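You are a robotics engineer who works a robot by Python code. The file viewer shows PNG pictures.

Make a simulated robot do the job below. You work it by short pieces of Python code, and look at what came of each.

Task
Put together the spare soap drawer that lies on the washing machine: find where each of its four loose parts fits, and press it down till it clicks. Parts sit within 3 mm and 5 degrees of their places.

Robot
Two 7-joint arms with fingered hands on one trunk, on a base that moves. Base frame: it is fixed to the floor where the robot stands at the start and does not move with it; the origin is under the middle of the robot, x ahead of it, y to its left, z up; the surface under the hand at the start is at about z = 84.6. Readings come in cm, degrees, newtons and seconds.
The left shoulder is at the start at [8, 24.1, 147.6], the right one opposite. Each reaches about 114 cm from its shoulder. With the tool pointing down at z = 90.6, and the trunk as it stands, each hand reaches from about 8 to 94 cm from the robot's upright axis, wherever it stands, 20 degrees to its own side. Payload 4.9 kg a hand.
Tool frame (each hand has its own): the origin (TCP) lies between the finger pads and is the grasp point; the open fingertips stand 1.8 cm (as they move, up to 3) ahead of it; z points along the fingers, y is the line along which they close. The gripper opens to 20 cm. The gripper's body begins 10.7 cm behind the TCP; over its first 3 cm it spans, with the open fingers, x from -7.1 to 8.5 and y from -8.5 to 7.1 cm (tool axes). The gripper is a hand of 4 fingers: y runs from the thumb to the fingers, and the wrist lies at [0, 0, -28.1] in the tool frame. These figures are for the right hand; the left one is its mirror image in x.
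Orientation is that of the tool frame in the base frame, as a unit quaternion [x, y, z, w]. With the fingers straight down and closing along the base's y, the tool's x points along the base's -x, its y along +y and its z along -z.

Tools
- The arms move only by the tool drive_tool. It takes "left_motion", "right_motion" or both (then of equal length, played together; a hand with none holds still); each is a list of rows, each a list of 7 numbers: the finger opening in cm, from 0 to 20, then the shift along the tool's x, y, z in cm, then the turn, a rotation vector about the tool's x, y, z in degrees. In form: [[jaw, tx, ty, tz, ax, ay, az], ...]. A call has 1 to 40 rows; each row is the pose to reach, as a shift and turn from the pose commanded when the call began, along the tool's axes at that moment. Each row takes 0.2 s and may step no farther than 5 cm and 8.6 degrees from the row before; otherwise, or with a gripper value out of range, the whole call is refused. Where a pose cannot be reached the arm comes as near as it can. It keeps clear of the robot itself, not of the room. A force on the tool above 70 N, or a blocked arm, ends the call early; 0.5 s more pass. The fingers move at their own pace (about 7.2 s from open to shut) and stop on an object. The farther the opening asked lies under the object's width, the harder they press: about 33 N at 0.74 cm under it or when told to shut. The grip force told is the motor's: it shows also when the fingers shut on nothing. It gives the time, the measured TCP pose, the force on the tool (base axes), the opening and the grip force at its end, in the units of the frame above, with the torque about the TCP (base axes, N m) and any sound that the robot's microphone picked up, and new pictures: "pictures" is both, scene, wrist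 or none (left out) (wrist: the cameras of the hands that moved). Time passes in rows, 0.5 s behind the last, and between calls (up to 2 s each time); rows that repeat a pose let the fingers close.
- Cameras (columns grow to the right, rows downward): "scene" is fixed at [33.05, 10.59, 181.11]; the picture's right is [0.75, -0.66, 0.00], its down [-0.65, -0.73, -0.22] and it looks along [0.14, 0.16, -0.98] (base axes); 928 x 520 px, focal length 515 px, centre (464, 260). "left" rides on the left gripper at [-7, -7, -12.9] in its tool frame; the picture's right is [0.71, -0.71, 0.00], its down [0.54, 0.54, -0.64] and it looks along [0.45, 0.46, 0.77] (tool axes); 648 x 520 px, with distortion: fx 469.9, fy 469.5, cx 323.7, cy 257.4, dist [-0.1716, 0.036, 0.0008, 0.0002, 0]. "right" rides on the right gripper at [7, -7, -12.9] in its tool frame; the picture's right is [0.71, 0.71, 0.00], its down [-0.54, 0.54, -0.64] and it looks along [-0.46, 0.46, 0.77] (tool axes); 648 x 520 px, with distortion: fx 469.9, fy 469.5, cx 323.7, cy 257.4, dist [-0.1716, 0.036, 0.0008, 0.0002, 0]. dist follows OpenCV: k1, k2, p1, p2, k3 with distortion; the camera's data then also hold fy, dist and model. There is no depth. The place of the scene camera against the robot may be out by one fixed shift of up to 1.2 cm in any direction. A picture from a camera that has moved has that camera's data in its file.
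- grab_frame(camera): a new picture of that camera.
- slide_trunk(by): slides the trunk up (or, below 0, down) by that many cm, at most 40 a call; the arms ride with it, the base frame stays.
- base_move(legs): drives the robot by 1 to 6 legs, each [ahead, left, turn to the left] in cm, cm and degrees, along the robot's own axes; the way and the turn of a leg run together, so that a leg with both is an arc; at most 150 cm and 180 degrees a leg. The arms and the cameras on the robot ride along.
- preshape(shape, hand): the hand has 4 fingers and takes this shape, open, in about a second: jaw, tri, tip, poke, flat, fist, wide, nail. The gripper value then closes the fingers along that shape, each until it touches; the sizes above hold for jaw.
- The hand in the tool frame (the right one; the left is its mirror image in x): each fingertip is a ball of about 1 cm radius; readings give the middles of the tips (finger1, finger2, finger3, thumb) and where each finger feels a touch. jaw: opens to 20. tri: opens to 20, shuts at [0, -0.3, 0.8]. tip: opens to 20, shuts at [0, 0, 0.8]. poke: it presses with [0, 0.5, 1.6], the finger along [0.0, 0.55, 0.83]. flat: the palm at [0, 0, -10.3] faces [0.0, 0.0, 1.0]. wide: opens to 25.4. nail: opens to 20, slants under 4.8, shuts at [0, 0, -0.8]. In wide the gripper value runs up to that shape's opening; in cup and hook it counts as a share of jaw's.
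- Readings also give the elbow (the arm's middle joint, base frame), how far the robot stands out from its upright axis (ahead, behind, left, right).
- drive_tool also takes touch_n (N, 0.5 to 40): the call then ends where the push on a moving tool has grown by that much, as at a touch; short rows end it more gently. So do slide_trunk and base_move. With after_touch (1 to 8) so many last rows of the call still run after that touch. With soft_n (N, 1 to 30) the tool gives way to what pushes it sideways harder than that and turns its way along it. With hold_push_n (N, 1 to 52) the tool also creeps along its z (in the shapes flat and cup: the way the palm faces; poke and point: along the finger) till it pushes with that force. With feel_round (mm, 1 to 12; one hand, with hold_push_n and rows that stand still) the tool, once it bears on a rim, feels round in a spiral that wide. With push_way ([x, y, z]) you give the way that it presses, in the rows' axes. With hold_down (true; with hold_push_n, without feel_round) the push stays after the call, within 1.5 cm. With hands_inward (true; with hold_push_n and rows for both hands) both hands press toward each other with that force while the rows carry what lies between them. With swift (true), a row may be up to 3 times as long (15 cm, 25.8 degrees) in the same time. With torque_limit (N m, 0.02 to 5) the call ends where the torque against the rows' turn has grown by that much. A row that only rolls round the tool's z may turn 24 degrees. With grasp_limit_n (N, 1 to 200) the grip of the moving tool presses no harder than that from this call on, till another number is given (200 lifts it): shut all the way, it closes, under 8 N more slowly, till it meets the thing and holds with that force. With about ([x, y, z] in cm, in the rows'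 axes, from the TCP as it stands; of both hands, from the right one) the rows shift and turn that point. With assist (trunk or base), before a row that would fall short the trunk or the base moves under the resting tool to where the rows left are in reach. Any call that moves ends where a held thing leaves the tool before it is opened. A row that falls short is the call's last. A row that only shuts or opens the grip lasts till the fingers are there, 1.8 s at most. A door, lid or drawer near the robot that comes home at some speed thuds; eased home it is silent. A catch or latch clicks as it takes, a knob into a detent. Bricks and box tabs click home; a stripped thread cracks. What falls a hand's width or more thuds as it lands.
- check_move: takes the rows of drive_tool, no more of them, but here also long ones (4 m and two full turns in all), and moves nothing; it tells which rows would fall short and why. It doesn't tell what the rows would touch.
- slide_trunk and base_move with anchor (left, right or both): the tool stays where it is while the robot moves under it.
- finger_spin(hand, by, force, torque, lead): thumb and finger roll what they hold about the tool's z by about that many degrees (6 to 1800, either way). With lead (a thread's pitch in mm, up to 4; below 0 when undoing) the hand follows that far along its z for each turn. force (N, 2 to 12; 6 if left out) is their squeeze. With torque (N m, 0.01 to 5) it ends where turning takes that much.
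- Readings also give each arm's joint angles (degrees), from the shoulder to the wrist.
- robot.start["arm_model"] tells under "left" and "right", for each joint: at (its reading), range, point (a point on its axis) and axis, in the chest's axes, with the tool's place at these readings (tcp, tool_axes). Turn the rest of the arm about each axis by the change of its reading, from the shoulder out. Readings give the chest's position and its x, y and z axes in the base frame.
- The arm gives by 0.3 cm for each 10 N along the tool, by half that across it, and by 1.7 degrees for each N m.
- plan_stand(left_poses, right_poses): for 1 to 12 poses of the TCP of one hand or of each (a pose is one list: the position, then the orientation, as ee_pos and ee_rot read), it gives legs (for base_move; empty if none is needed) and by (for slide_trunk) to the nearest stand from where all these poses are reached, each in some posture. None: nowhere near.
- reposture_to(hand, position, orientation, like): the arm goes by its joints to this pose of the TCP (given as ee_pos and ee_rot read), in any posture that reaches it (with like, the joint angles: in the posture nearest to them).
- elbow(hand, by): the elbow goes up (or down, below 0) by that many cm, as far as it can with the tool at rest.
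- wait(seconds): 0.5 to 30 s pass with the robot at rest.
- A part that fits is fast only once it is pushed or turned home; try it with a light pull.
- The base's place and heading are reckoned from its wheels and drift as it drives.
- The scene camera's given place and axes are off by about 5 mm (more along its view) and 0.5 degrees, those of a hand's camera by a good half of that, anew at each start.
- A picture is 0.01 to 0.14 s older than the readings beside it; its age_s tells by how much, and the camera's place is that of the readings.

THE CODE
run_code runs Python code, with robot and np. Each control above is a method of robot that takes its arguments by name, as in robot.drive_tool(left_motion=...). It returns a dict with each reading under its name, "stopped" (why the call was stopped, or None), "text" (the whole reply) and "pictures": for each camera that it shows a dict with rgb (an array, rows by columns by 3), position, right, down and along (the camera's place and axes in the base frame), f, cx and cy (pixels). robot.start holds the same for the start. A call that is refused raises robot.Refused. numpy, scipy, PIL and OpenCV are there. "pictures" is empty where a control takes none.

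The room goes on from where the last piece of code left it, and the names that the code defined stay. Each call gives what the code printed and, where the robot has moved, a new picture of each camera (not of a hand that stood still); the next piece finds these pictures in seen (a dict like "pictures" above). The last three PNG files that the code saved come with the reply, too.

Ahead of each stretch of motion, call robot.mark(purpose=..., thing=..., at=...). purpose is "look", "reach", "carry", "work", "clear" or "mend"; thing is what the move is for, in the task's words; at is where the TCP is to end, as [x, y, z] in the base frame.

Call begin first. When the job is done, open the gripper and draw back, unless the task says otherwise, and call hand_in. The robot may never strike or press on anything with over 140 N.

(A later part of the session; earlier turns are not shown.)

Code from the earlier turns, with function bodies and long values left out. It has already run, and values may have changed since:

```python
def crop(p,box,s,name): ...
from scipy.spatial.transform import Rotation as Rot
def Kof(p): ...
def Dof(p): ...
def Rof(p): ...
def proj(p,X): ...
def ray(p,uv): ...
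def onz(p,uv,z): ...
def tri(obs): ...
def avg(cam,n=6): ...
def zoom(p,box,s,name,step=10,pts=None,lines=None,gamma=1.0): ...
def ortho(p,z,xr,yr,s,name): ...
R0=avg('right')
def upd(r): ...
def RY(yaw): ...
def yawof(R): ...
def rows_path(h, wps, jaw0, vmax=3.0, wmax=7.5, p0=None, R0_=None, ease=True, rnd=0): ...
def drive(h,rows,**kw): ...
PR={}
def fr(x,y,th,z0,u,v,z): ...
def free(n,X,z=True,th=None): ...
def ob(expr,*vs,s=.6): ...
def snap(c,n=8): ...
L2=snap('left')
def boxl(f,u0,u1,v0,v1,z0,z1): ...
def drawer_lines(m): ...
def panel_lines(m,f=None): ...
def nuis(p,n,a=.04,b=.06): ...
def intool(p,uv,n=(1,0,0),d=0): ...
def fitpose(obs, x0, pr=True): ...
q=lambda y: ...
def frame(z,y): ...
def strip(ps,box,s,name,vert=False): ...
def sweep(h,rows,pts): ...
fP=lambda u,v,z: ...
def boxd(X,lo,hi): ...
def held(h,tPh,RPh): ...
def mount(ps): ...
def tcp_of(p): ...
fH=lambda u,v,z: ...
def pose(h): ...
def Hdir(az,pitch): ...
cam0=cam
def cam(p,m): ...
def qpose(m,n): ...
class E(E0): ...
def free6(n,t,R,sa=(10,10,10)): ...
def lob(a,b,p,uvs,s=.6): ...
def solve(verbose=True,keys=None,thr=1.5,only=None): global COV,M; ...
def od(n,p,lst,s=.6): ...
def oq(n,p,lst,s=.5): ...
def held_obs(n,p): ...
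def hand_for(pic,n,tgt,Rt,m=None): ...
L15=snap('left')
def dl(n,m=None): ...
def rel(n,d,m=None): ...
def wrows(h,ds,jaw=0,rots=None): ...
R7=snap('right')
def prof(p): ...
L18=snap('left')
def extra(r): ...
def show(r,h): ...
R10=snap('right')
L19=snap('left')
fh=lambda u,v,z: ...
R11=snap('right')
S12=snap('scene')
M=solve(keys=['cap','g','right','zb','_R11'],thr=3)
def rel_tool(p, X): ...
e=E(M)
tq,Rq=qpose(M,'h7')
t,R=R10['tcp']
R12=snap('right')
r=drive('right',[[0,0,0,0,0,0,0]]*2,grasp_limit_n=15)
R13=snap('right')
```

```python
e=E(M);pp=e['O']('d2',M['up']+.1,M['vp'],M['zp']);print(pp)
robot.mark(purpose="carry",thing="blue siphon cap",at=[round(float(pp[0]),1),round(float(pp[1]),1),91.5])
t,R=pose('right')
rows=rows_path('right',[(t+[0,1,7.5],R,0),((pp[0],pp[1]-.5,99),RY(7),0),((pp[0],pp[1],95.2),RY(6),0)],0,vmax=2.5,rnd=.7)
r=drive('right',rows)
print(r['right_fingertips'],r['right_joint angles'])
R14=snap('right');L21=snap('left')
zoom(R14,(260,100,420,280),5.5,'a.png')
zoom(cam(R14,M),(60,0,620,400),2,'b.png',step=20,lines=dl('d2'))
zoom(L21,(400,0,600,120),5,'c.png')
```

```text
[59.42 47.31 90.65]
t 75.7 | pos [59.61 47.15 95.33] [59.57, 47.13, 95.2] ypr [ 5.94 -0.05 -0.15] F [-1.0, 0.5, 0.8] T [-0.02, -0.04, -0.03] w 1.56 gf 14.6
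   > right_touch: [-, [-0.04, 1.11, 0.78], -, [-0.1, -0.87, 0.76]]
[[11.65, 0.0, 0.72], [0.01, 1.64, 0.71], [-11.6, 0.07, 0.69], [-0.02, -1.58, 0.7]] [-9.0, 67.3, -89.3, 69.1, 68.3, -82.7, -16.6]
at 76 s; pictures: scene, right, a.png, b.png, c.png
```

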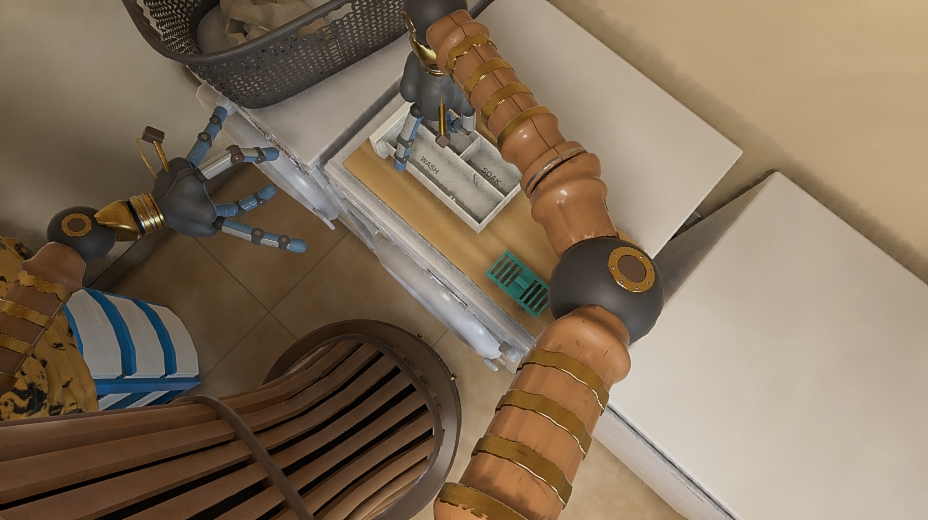

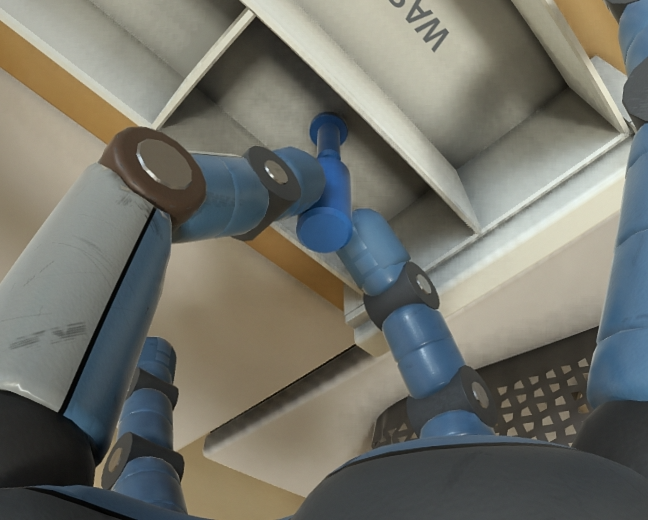

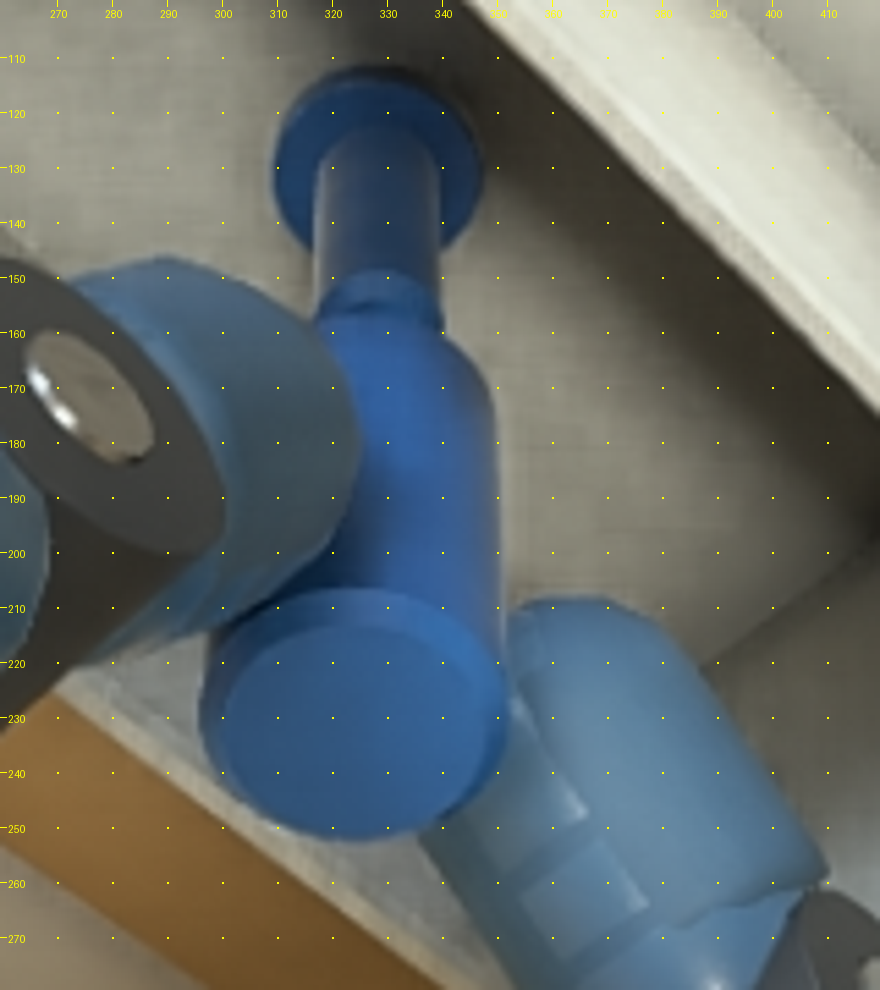

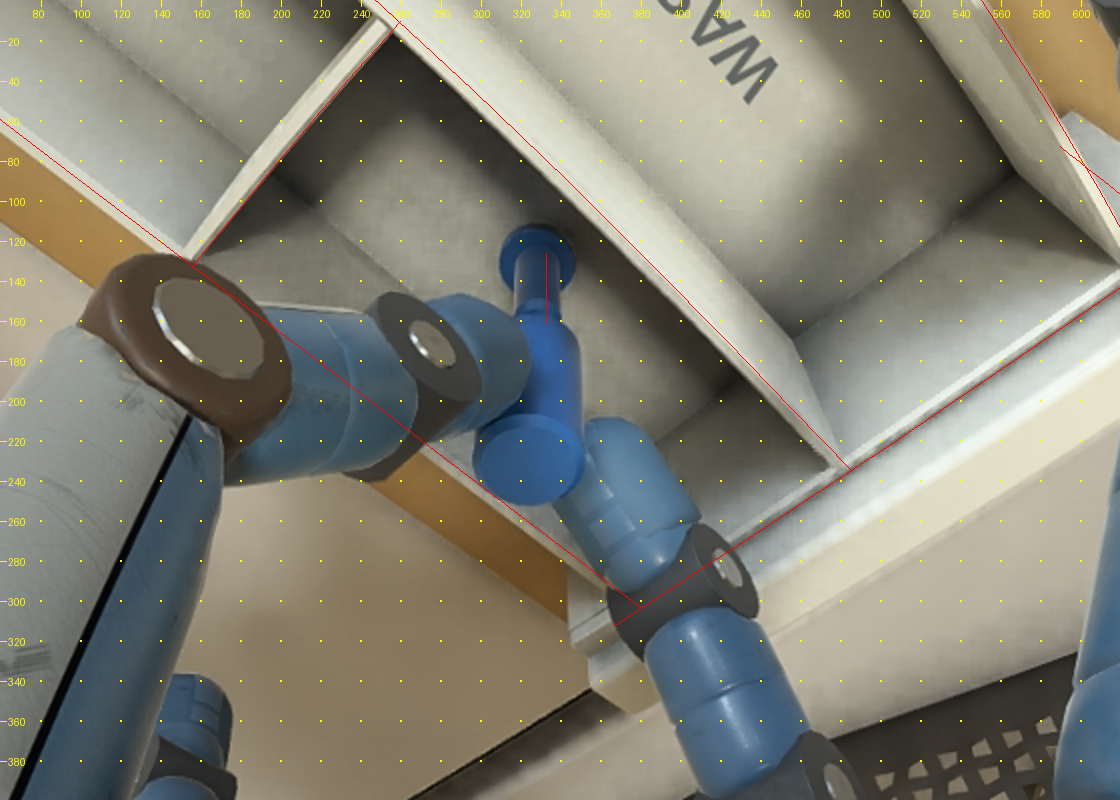

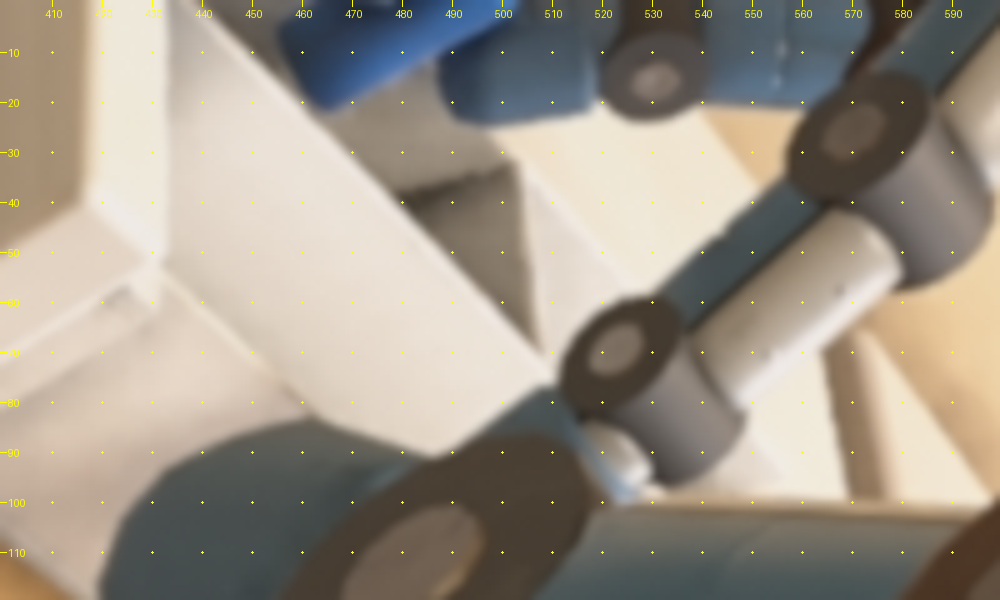

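```python
nuis(R14,'R14',.1,.1);free('d3',(55.35,53.05),0,6)
od('d3',R14,[('up,vp,zc',(328.2,131.5)),('up,vp,zp-.15',(328.7,158.7)),('um,vc,H',(251,7.5)),('hw,vc,H',(151,131)),('um,0,H',(479.5,234.3))])
lob("O('d3',hw,0,H)","O('d3',hw,-Ld,H)",R14,[(61,64.5),(135,119)])
lob("O('d3',um,0,H)","O('d3',um,-Ld,H)",R14,[(346,100),(418,175)])
od('d3',S12,[('up,vp,zp',(445,129.8)),('up,vp,zc',(445.5,136.2)),('um,vc,H',(458.5,156.8))])
M=solve(keys=['d3','_R14'],only=['d3','_R14'],thr=2.5)
e=E(M);ptop=rel_tool(R14,e['O']('d3',M['up'],M['vp'],M['zp']));print('pipe top',ptop,'collar',rel_tool(R14,e['O']('d3',M['up'],M['vp'],M['zc'])))
def intool(p,uv,n=(1,0,0),d=0):
    q=dict(p);q.pop('nm',None);c=cam0(q,M);t,R=p['tcp'];o=R.inv().apply(c['position']-t);v=R.inv().apply(ray(c,uv));n=np.array(n,float)
    return o+v*(d-o@n)/(v@n)
print('pipe direct',intool(R14,(328.7,158.7),(0,0,1),ptop[2]+.15))
print('before',intool(R12,(326.3,229.8),(0,0,1),-.15),intool(R12,(326.2,173.2),(0,0,1),3.5))
print('now',intool(R14,(324,231.8),(0,0,1),-.22),intool(R14,(326.3,176.3),(0,0,1),3.43))
```

```text
res O('d2',um,vc,H) L5 [93. 84.] [ 1.77 -2.8 ]
  res Q('h6',ht,hl,0) L15 [414.5  45.5] [-0.3  -2.62]
  lres O('d3',um,0,H)-O('d3',um,-Ld,H) R14 [-1.23 -3.41]
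cost 205.5 555
_R14t0=0.10±0.06; _R14r0=0.04±0.10; _R14t1=0.06±0.05; _R14r1=0.06±0.10; _R14t2=0.02±0.05; _R14r2=0.07±0.11; d3_x=55.43±0.06; d3_y=53.03±0.06; d3_th=6.03±0.17
pipe top [ 0.13 -0.01  4.72] collar [ 0.13 -0.    7.4 ]
pipe direct [0.16 0.05 4.87]
before [ 0.14 -0.05 -0.15] [ 0.16 -0.09  3.5 ]
now [ 0.06 -0.08 -0.22] [ 0.09 -0.02  3.43]
at 76 s; pictures: none, as the robot has not moved
```

```python
robot.mark(purpose="work",thing="blue siphon cap onto the standpipe",at=[59.5,47.2,91.4])
r=drive('right',[[0,.06,.05,z,0,0,0] for z in (.4,.8,1.1,1.3,1.5,1.75,2.1,2.5,2.9,3.25,3.5,3.7,3.9)],touch_n=4)
R15=snap('right')
zoom(R15,(260,100,420,280),5.5,'a.png')
```

```text
t 78.8 | pos [59.54 47.37 91.51] [59.49, 47.23, 91.45] ypr [ 5.86 -0.   -0.09] F [-0.8, -0.3, 0.9] T [0.0, 0.02, 0.0] w 1.56 gf 14.7
   > right_touch: [-, [-0.11, 1.03, 0.71], -, [0.01, -0.93, 0.68]]
at 79 s; pictures: scene, right, a.png
```

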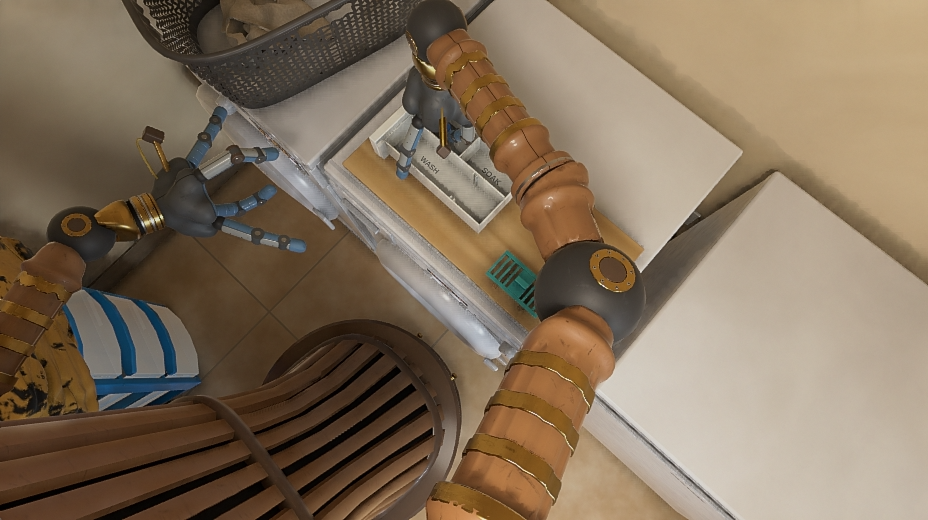

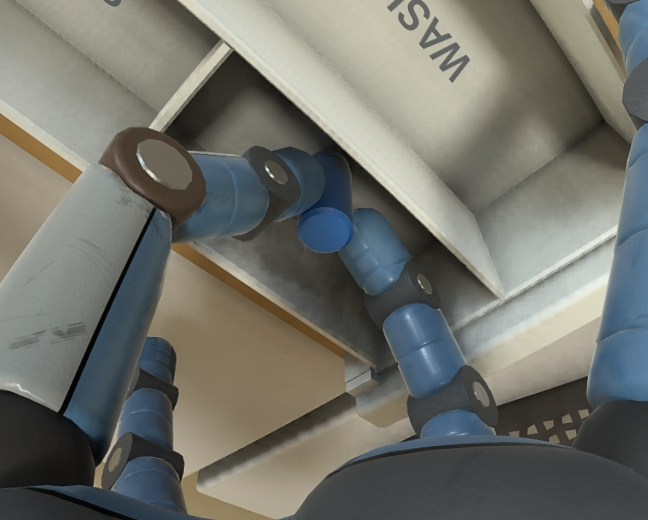

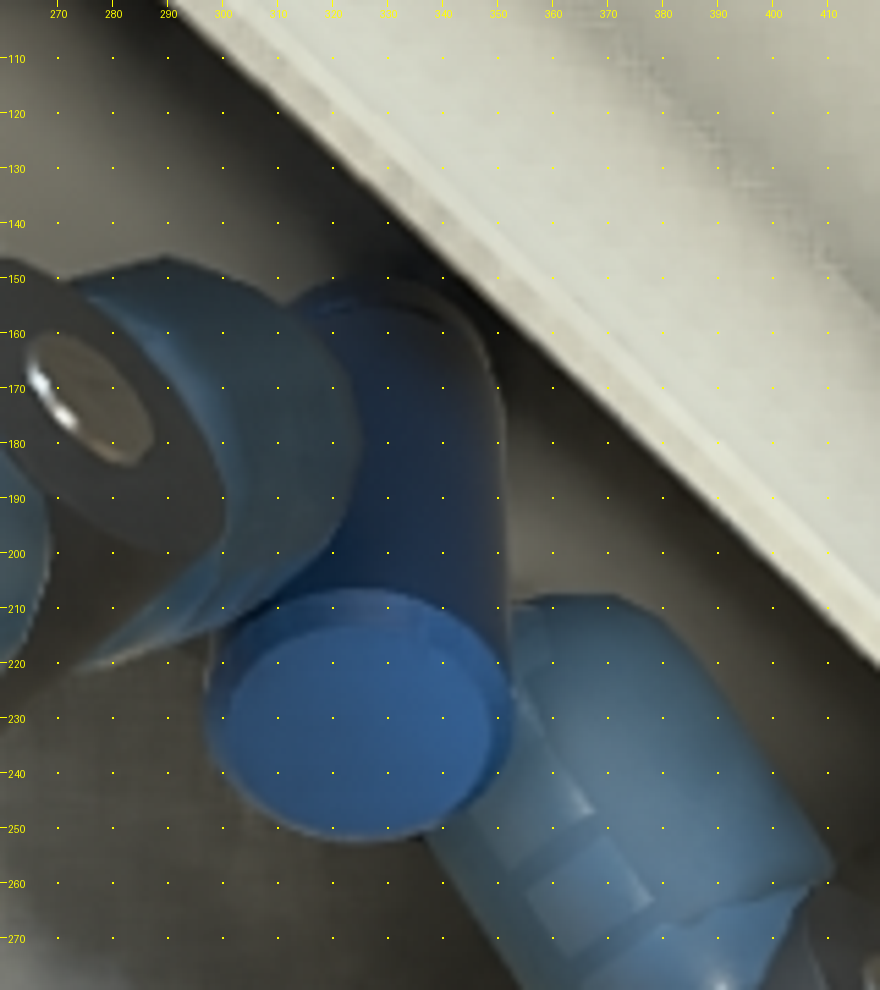

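```python
r=drive('right',[[0,0,0,0,0,0,0]]*7,hold_push_n=18,grasp_limit_n=24)
print(r['right_fingertips'])
R16=snap('right');L22=snap('left')
zoom(R16,(260,100,420,280),5.5,'a.png',gamma=.7)
```

```text
t 80.4 | pos [59.41 47.26 91.11] [59.48, 47.36, 91.17] ypr [ 5.96 -0.04 -0.1 ] F [-3.3, -2.5, 17.5] T [-0.05, 0.0, 0.02] w 1.57 gf 24.1
   > right_mean force: [-2.62, -1.98, 14.07]
   > right_touch: [-, [-0.07, 1.01, 0.7], -, [0.06, -0.77, 0.7]]
   > heard: snap
[[11.44, 0.07, 0.63], [0.17, 1.57, 0.72], [-11.6, 0.07, 0.69], [-0.05, -1.43, 0.74]]
at 80 s; pictures: scene, right, a.png
```

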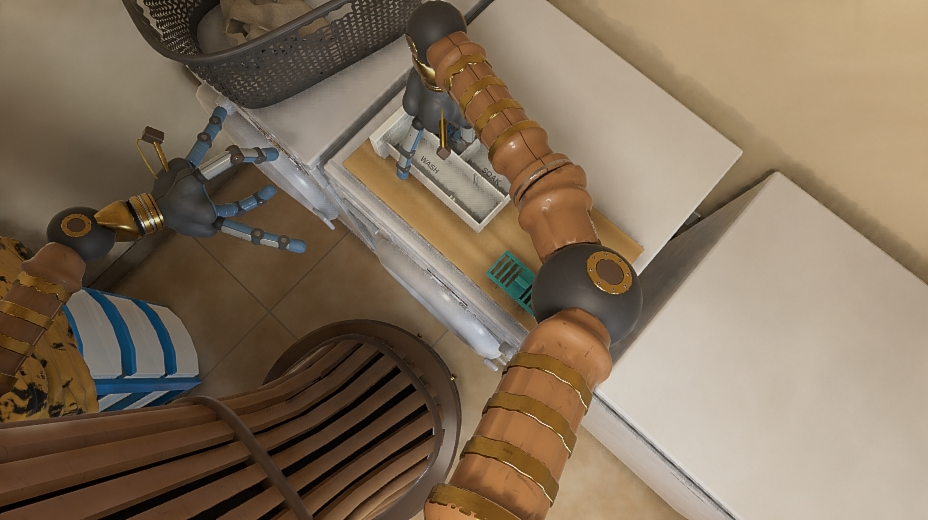

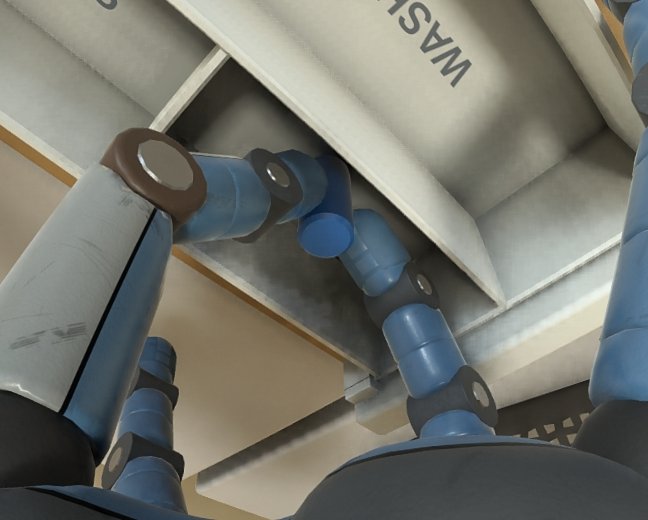

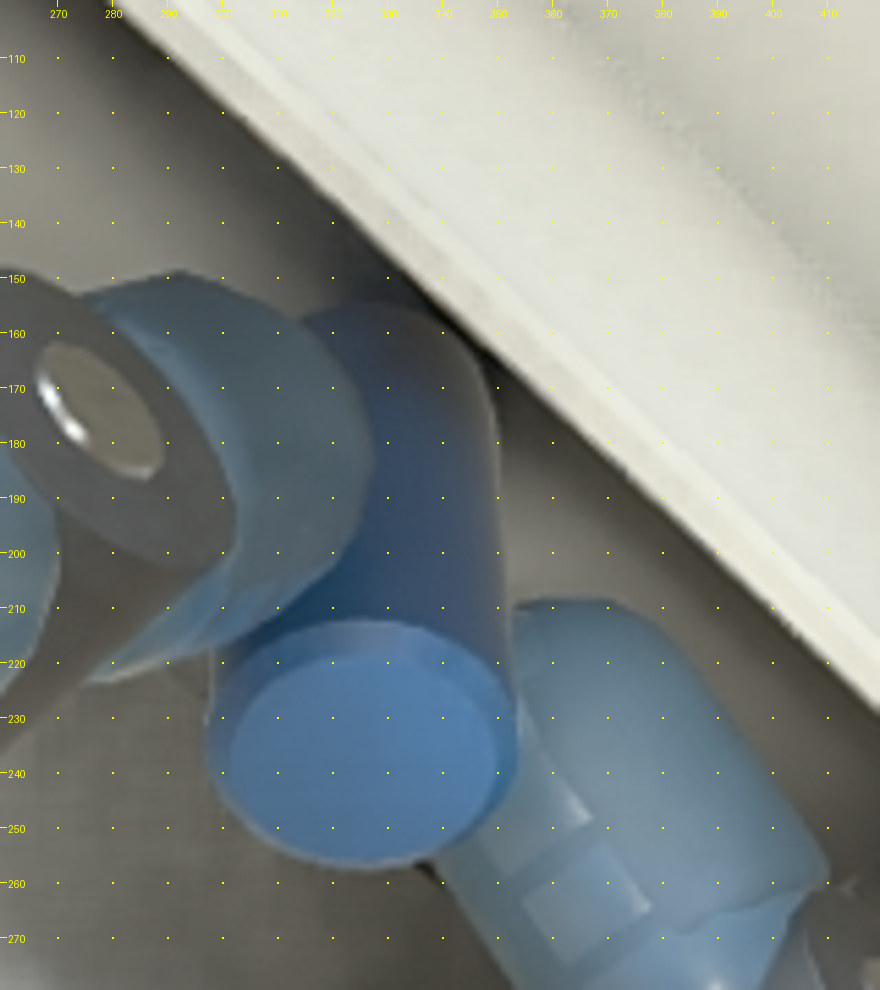

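```python
r=drive('right',[[0,0,0,-z,0,0,0] for z in (.35,.65,.85,1.0,1.0,1.0)])
R17=snap('right');L23=snap('left')
zoom(R17,(260,100,420,280),5.5,'a.png',gamma=.7)
strip([L22,L23],(330,0,540,130),4,'b.png',vert=True)
```

```text
t 81.9 | pos [59.42 47.25 91.38] [59.37, 47.06, 91.35] ypr [ 5.94  0.02 -0.2 ] F [-0.1, 1.0, -2.4] T [-0.03, -0.04, -0.01] w 1.53 gf 23.7
   > right_mean force: [0.19, -0.27, -1.72]
   > right_touch: [-, [-0.08, 1.04, 0.68], -, [-0.14, -0.8, 0.65]]
at 82 s; pictures: scene, a.png, b.png
```

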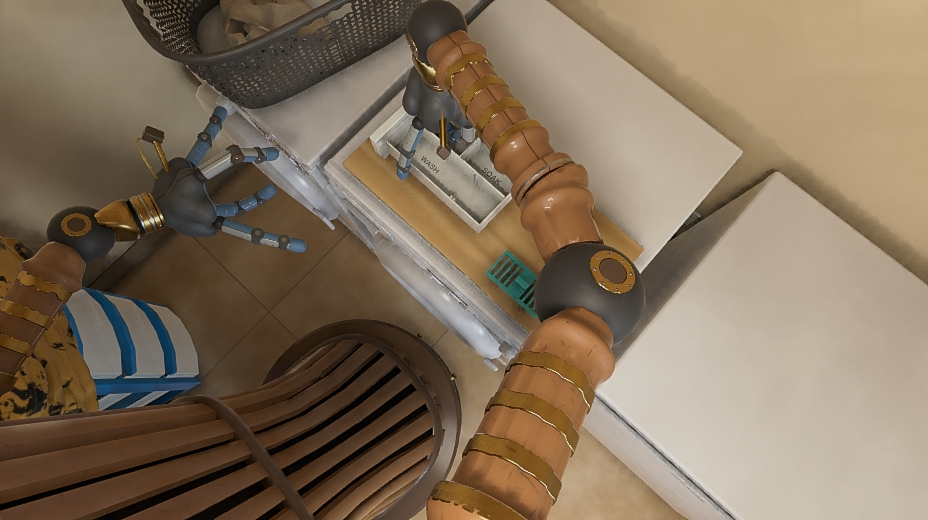

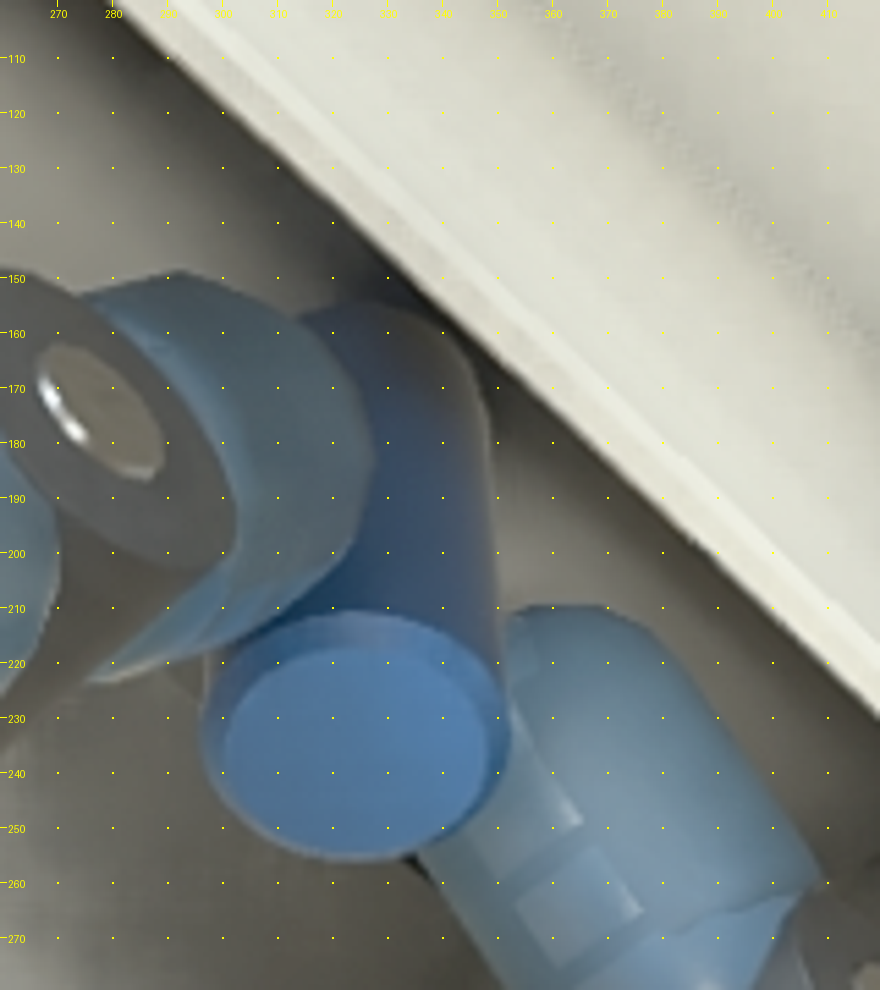

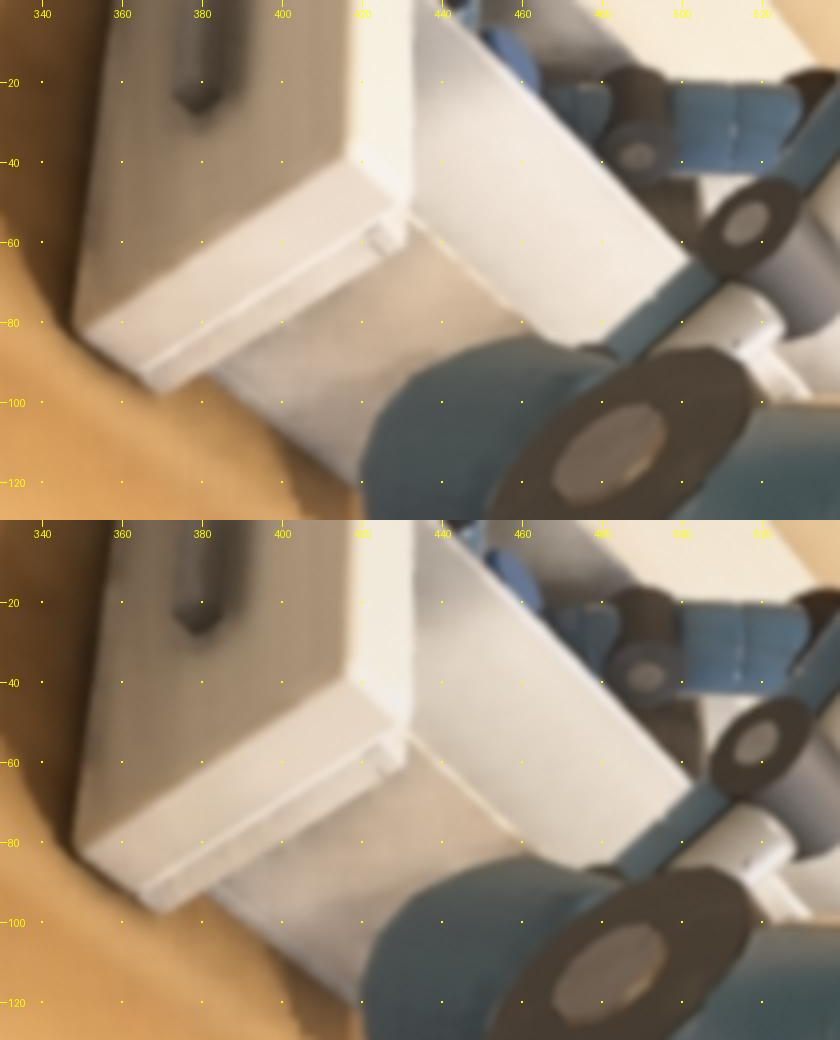

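```python
robot.mark(purpose="clear",thing="blue siphon cap",at=[59.4,47.2,97])
r=drive('right',[[0,0,0,.15,0,0,0],[3,0,0,.15,0,0,0]])
robot.mark(purpose="reach",thing="green grid",at=[50.8,16.3,91])
t,R=pose('right');gp=np.array([M['grid_x'],M['grid_y'],0])
rows=rows_path('right',[(t+[0,0,5.5],R,3.5),(gp+[1,4,97],RY(6.7),4.2),(gp+[0,0,94.5],RY(6.7),4.2)],3,vmax=2.8,rnd=.6)
r=drive('right',rows)
R18=snap('right');S13=snap('scene')
zoom(R18,(160,0,500,280),3.5,'a.png')
```

```text
t 83.6 | pos [59.51 47.13 91.07] [59.45, 47.0, 91.12] ypr [ 5.93  0.05 -0.1 ] F [-0.3, -0.1, -0.1] T [0.01, 0.03, 0.01] w 3.01 gf 0.1
   > right_touch: [-, [0.02, 6.62, -2.73], -, -]
   > heard: pop
t 87.9 | pos [50.7  16.44 94.6 ] [50.86, 16.37, 94.54] ypr [ 6.95 -0.12  0.06] F [0.7, 0.0, 0.2] T [-0.02, -0.01, -0.01] w 4.14 gf 0.0
   > heard: snap
at 88 s; pictures: scene, right, a.png
```

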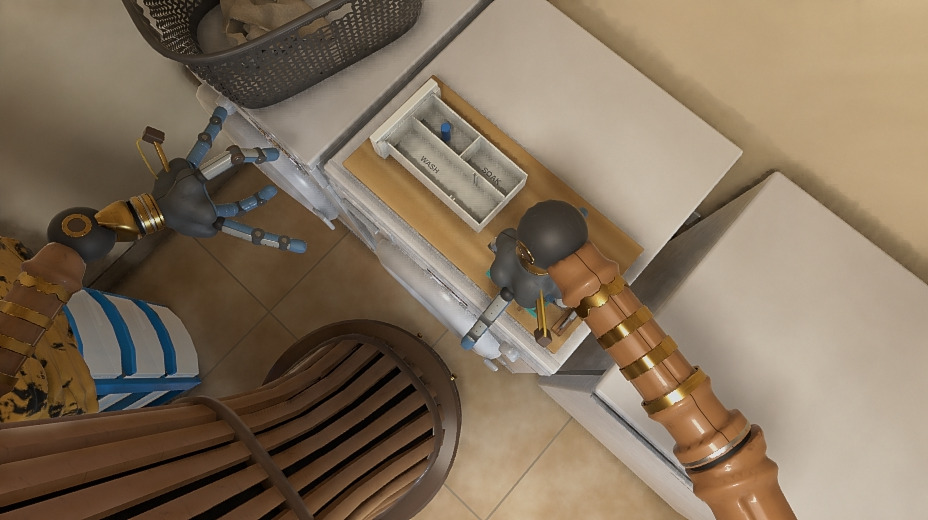

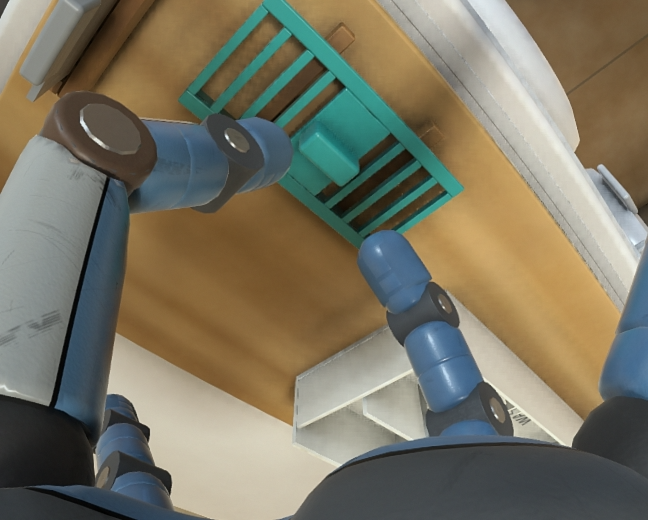

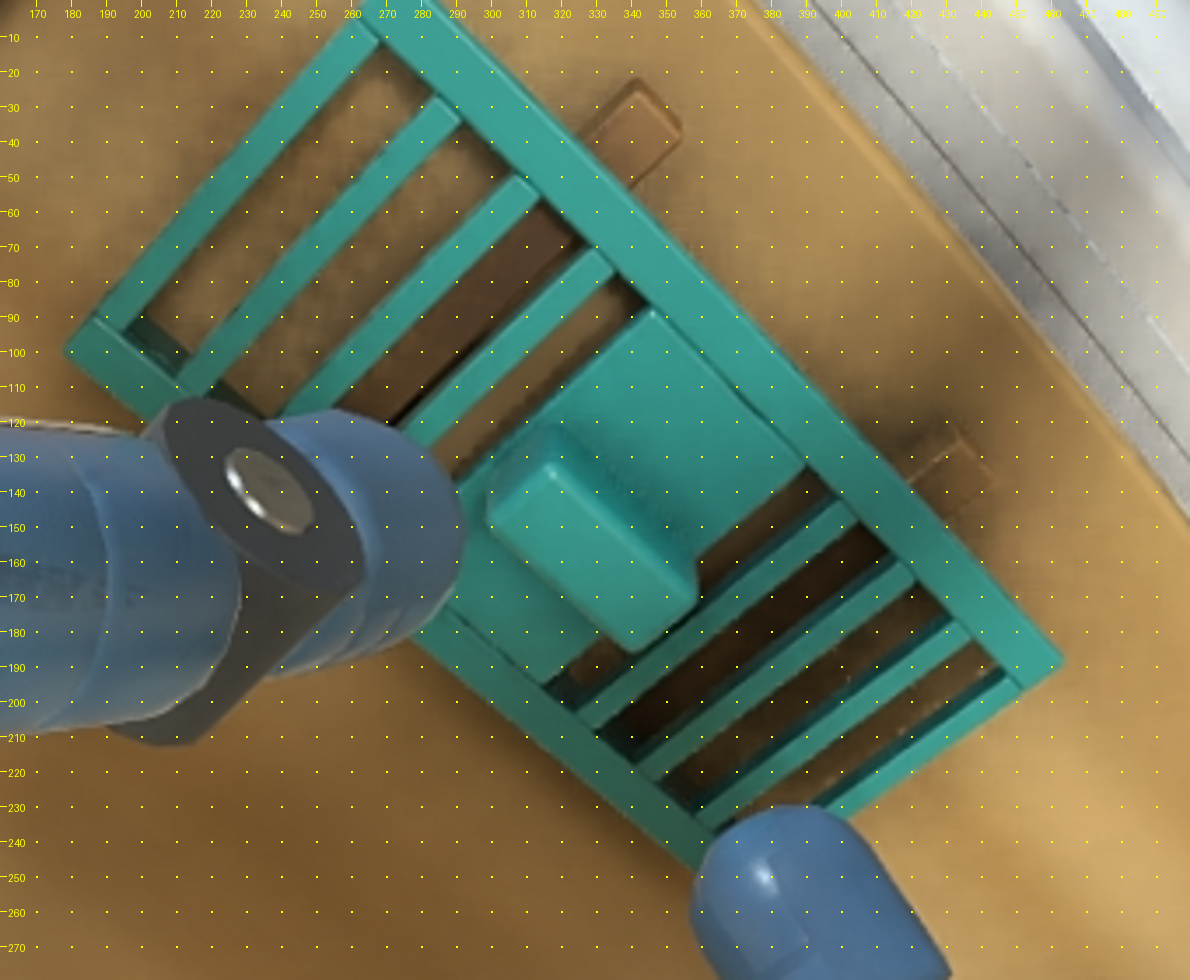

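```python
L24=snap('left',12);S13=snap('scene',16)
strip([L22,L24],(330,0,540,130),4.2,'a.png',vert=True)
strip([S12,S13],(360,65,490,175),5.5,'b.png')
```

```text
at 88 s; pictures: a.png, b.png
```

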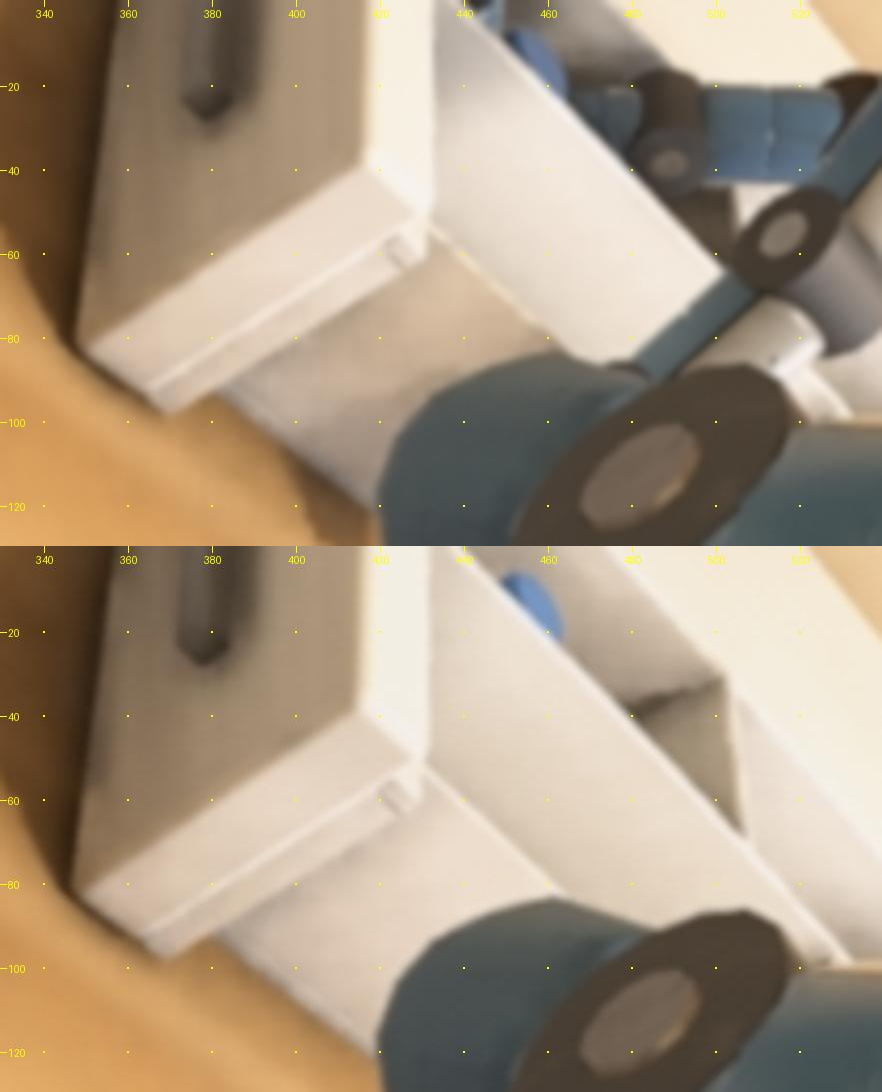

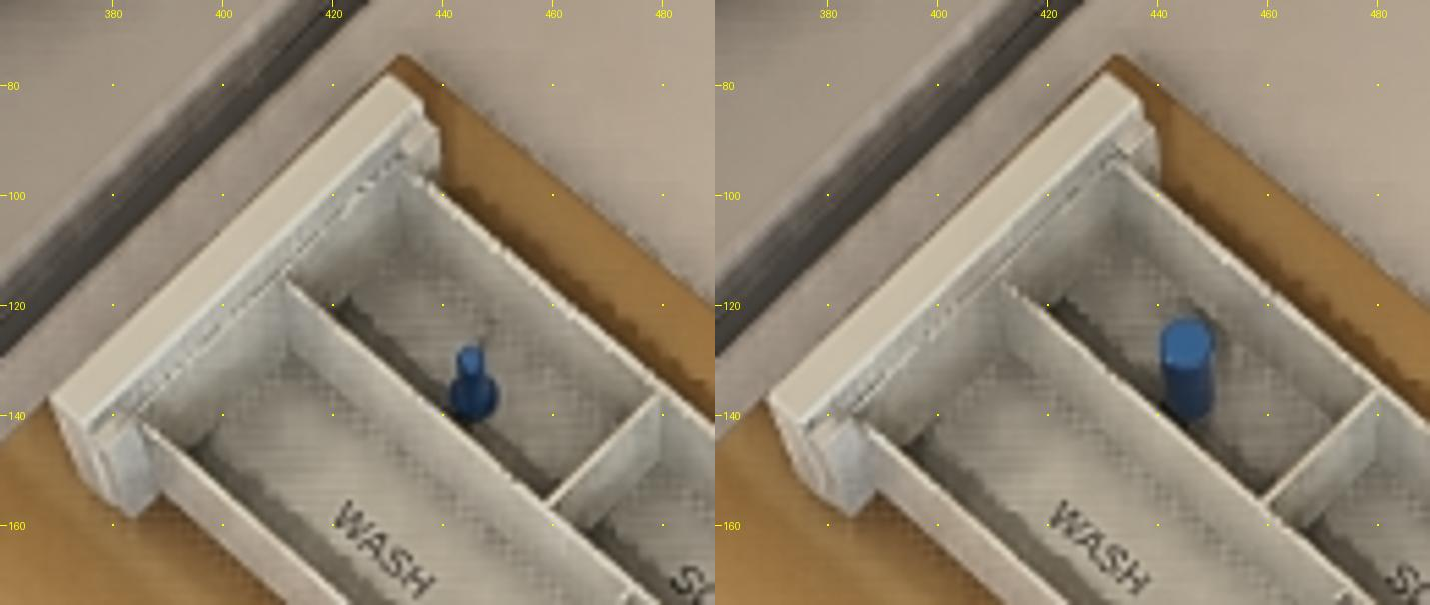

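```python
from scipy.ndimage import map_coordinates,gaussian_filter1d
def edge(p,a,d,chan=None,L=6):
    im=p['rgb'].astype(float);g=im.mean(2) if chan is None else chan(im)
    d=np.array(d,float);d/=np.linalg.norm(d);n=np.array([-d[1],d[0]]);s=np.arange(-L,L,.05)
    v=np.mean([map_coordinates(g,[a[1]+s*d[1]+k*n[1],a[0]+s*d[0]+k*n[0]],order=3) for k in(-1.5,-.5,.5,1.5)],0)
    gr=np.abs(np.gradient(gaussian_filter1d(v,12)));w=np.clip(gr-.5*gr.max(),0,None);return round(float((w*s).sum()/w.sum()),2)
up_=(.85,-.53)
blue=lambda im:im[...,2]-im[...,0]
for n,p in(('before snap',L18),('front pressed',L19),('cap pressed',L22),('now',L24)):
    print(n,'panel bottom',edge(p,(357,89),up_),'panel top',edge(p,(417,15),up_),'mid wall',edge(p,(472,31),up_),'cap top',edge(p,(460,12),up_,blue),edge(p,(457,8.5),up_,blue))
strip([L22,L24],(435,0,485,40),14,'a.png')
e=E(M);print(proj(cam(L15,M),[e['O']('d3',M['up'],M['vp'],z) for z in(4.4,4.6)]))
```

```text
before snap panel bottom 1.0 panel top 2.26 mid wall -1.52 cap top -4.99 -4.96
front pressed panel bottom -0.32 panel top -0.66 mid wall -0.89 cap top -4.93 -4.92
cap pressed panel bottom 0.2 panel top -0.16 mid wall -0.92 cap top -1.02 -0.84
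now panel bottom -0.26 panel top -1.69 mid wall -1.2 cap top 0.16 0.35
[[460.07  14.02]
 [461.92  12.85]]
at 88 s; pictures: a.png
```

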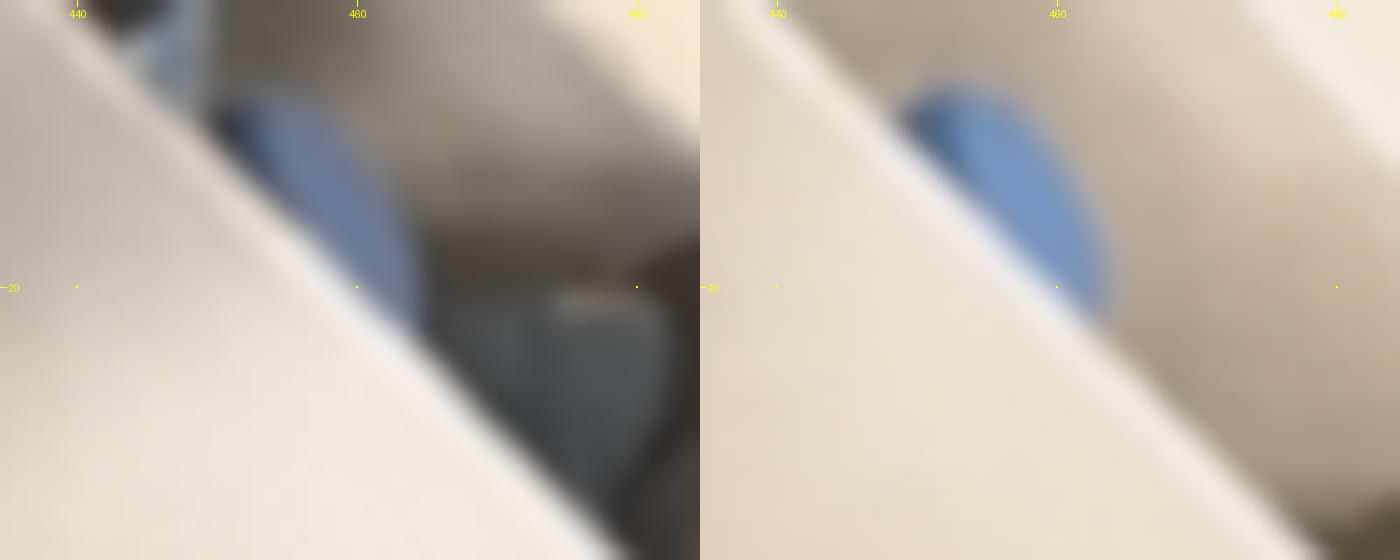

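```python
def edge2(p,a,d,L=4.5,gam=2.2):
    im=(p['rgb']/255.)**gam;d=np.array(d,float);d/=np.linalg.norm(d);s=np.arange(-L,L+.01,.1)
    v=np.stack([map_coordinates(im[...,c],[a[1]+s*d[1],a[0]+s*d[0]],order=1) for c in range(3)],1)
    f,b=v[:10].mean(0),v[-10:].mean(0);al=np.clip((v-b)@(f-b)/((f-b)@(f-b)),-.2,1.2);return round(float(al.mean()*2*L-L),2)
for gam in(1,2.2):
  for n,p in(('cap pressed',L22),('cap pulled',L23),('now',L24)):
    w=np.mean([edge2(p,a,up_,3,gam) for a in((454,14),(457,17))]);c_=[edge2(p,a,up_,4,gam) for a in((458.5,9),(460.5,11.5),(462,14))]
    print(gam,n,'wall',round(w,2),'cap',c_,'rel',round(np.mean(c_)-w,2))
strip([L22,L23,L24],(440,0,475,32),13,'a.png')
```

```text
1 cap pressed wall -0.2 cap [0.23, 0.23, 0.22] rel 0.43
1 cap pulled wall -0.22 cap [0.15, 0.35, 0.21] rel 0.46
1 now wall -0.3 cap [0.16, 0.07, -0.02] rel 0.37
2.2 cap pressed wall -0.33 cap [0.26, 0.2, 0.09] rel 0.51
2.2 cap pulled wall -0.35 cap [0.27, 0.26, 0.08] rel 0.55
2.2 now wall -0.45 cap [0.27, 0.17, 0.08] rel 0.62
at 88 s; pictures: a.png
```

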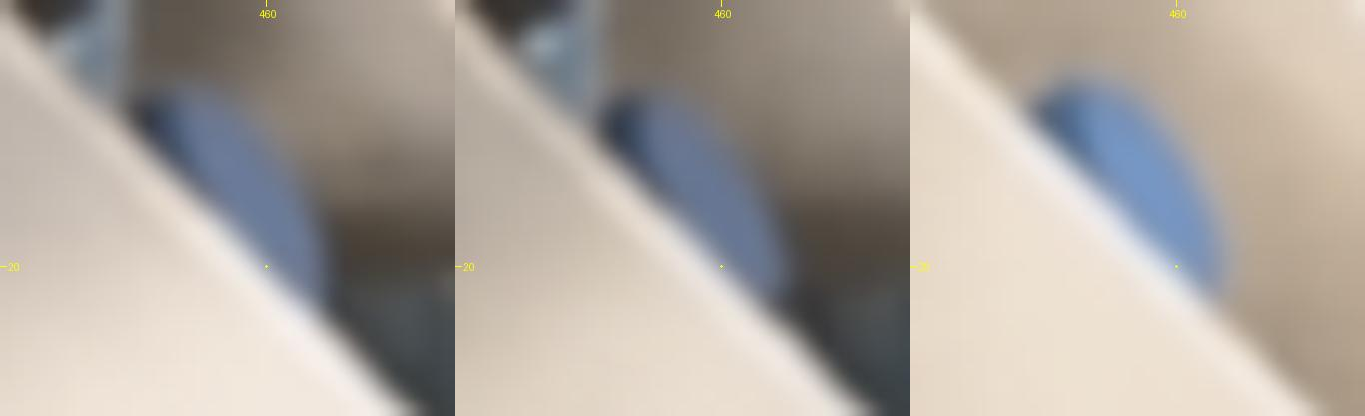

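```python
nuis(R18,'R18',.1,.1)
PR.update(gr=(2.35,.3),gpl=(1.5,.3))
od('grid',R18,[('gw,-gl,gz',(177,99.7)),('-gw,gl,gz',(463.7,188.5)),('gr,-gl,gz',(186.3,89)),('-gr,gl,gz',(452,196.8)),('-gr,-gpl,gz',(345.8,87.3)),('-gr,gpl,gz',(391,132)),('gr,gpl,gz',(314.3,194.8))])
od('grid',R18,[('0,0,gtz',(328.6,159.8)),('gtw,gtl,gtz',(340.5,187)),('gtw,-gtl,gtz',(297.5,147.5)),('-gtw,gtl,gtz',(360,172.5))],s=1)
M=solve(keys=['g','_R18'],only=['g','_R18'],thr=2.9)
e=E(M)
for a in((0,0,M['gtz']),(0,0,M['gz']),(0,6,M['gz']),(0,-6,M['gz']),(3,0,M['gz'])): print(a,rel_tool(R18,e['O']('grid',*a)))
c=cam(L2,M)
for uv in((146,258),(201,292.5)):
    Rg_=Rot.from_euler('z',M['grid_th'],degrees=True);o_=Rg_.inv().apply(c['position']-e['O']('grid',0,0,0));d=Rg_.inv().apply(ray(c,uv));print('skirt corner',o_+d*(M['gl']-o_[1])/d[1])
zoom(L2,(125,248,215,315),10,'a.png')
```

```text
lres O('d3',um,0,H)-O('d3',um,-Ld,H) R14 [-1.23 -3.41]
cost 216.6 577
grid_x=50.80±0.02; grid_y=16.31±0.01; grid_th=6.68±0.11; gl=5.98±0.02; gw=2.97±0.01; gz=1.60±0.02; gtz=2.95±0.02; gtw=0.49±0.02; gtl=1.24±0.02; _R18t0=-0.29±0.04; _R18r0=0.07±0.10; _R18t1=0.15±0.04; _R18r1=0.05±0.10; _R18t2=0.05±0.06; _R18r2=0.01±0.09; gr=2.31±0.02; gpl=1.39±0.02
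(0, 0, np.float64(2.9461613807822054)) [ 0.26 -0.05  4.52]
(0, 0, np.float64(1.598532006439735)) [ 0.26 -0.05  5.87]
(0, 6, np.float64(1.598532006439735)) [0.24 5.95 5.88]
(0, -6, np.float64(1.598532006439735)) [ 0.29 -6.05  5.86]
(3, 0, np.float64(1.598532006439735)) [-2.74 -0.06  5.88]
skirt corner [-2.62  5.98  0.87]
skirt corner [2.53 5.98 0.86]
at 88 s; pictures: a.png
```

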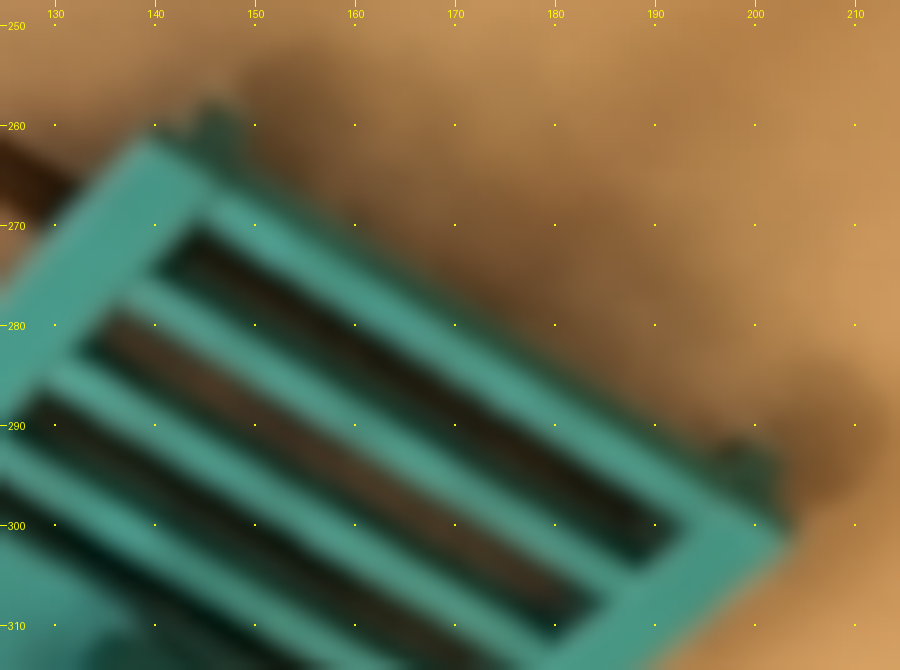

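```python
r=drive('right',[[3.4,.26*min(1,z/2),-.05,z,0,0,0] for z in (.5,1,1.5,2,2.5,3,3.35,3.55,3.7)],touch_n=2)
print(r['right_fingertips'])
R19=snap('right')
zoom(R19,(130,0,520,330),3,'a.png')
```

```text
t 90.2 | pos [50.56 16.29 90.97] [50.71, 16.27, 90.98] ypr [ 7.03 -0.16  0.03] F [-0.2, 0.6, -0.6] T [-0.01, -0.01, 0.03] w 3.47 gf 0.0
[[14.41, 0.0, -1.06], [0.0, 2.72, 0.83], [-14.62, -0.08, -1.43], [-0.02, -2.7, 0.82]]
at 90 s; pictures: scene, right, a.png
```

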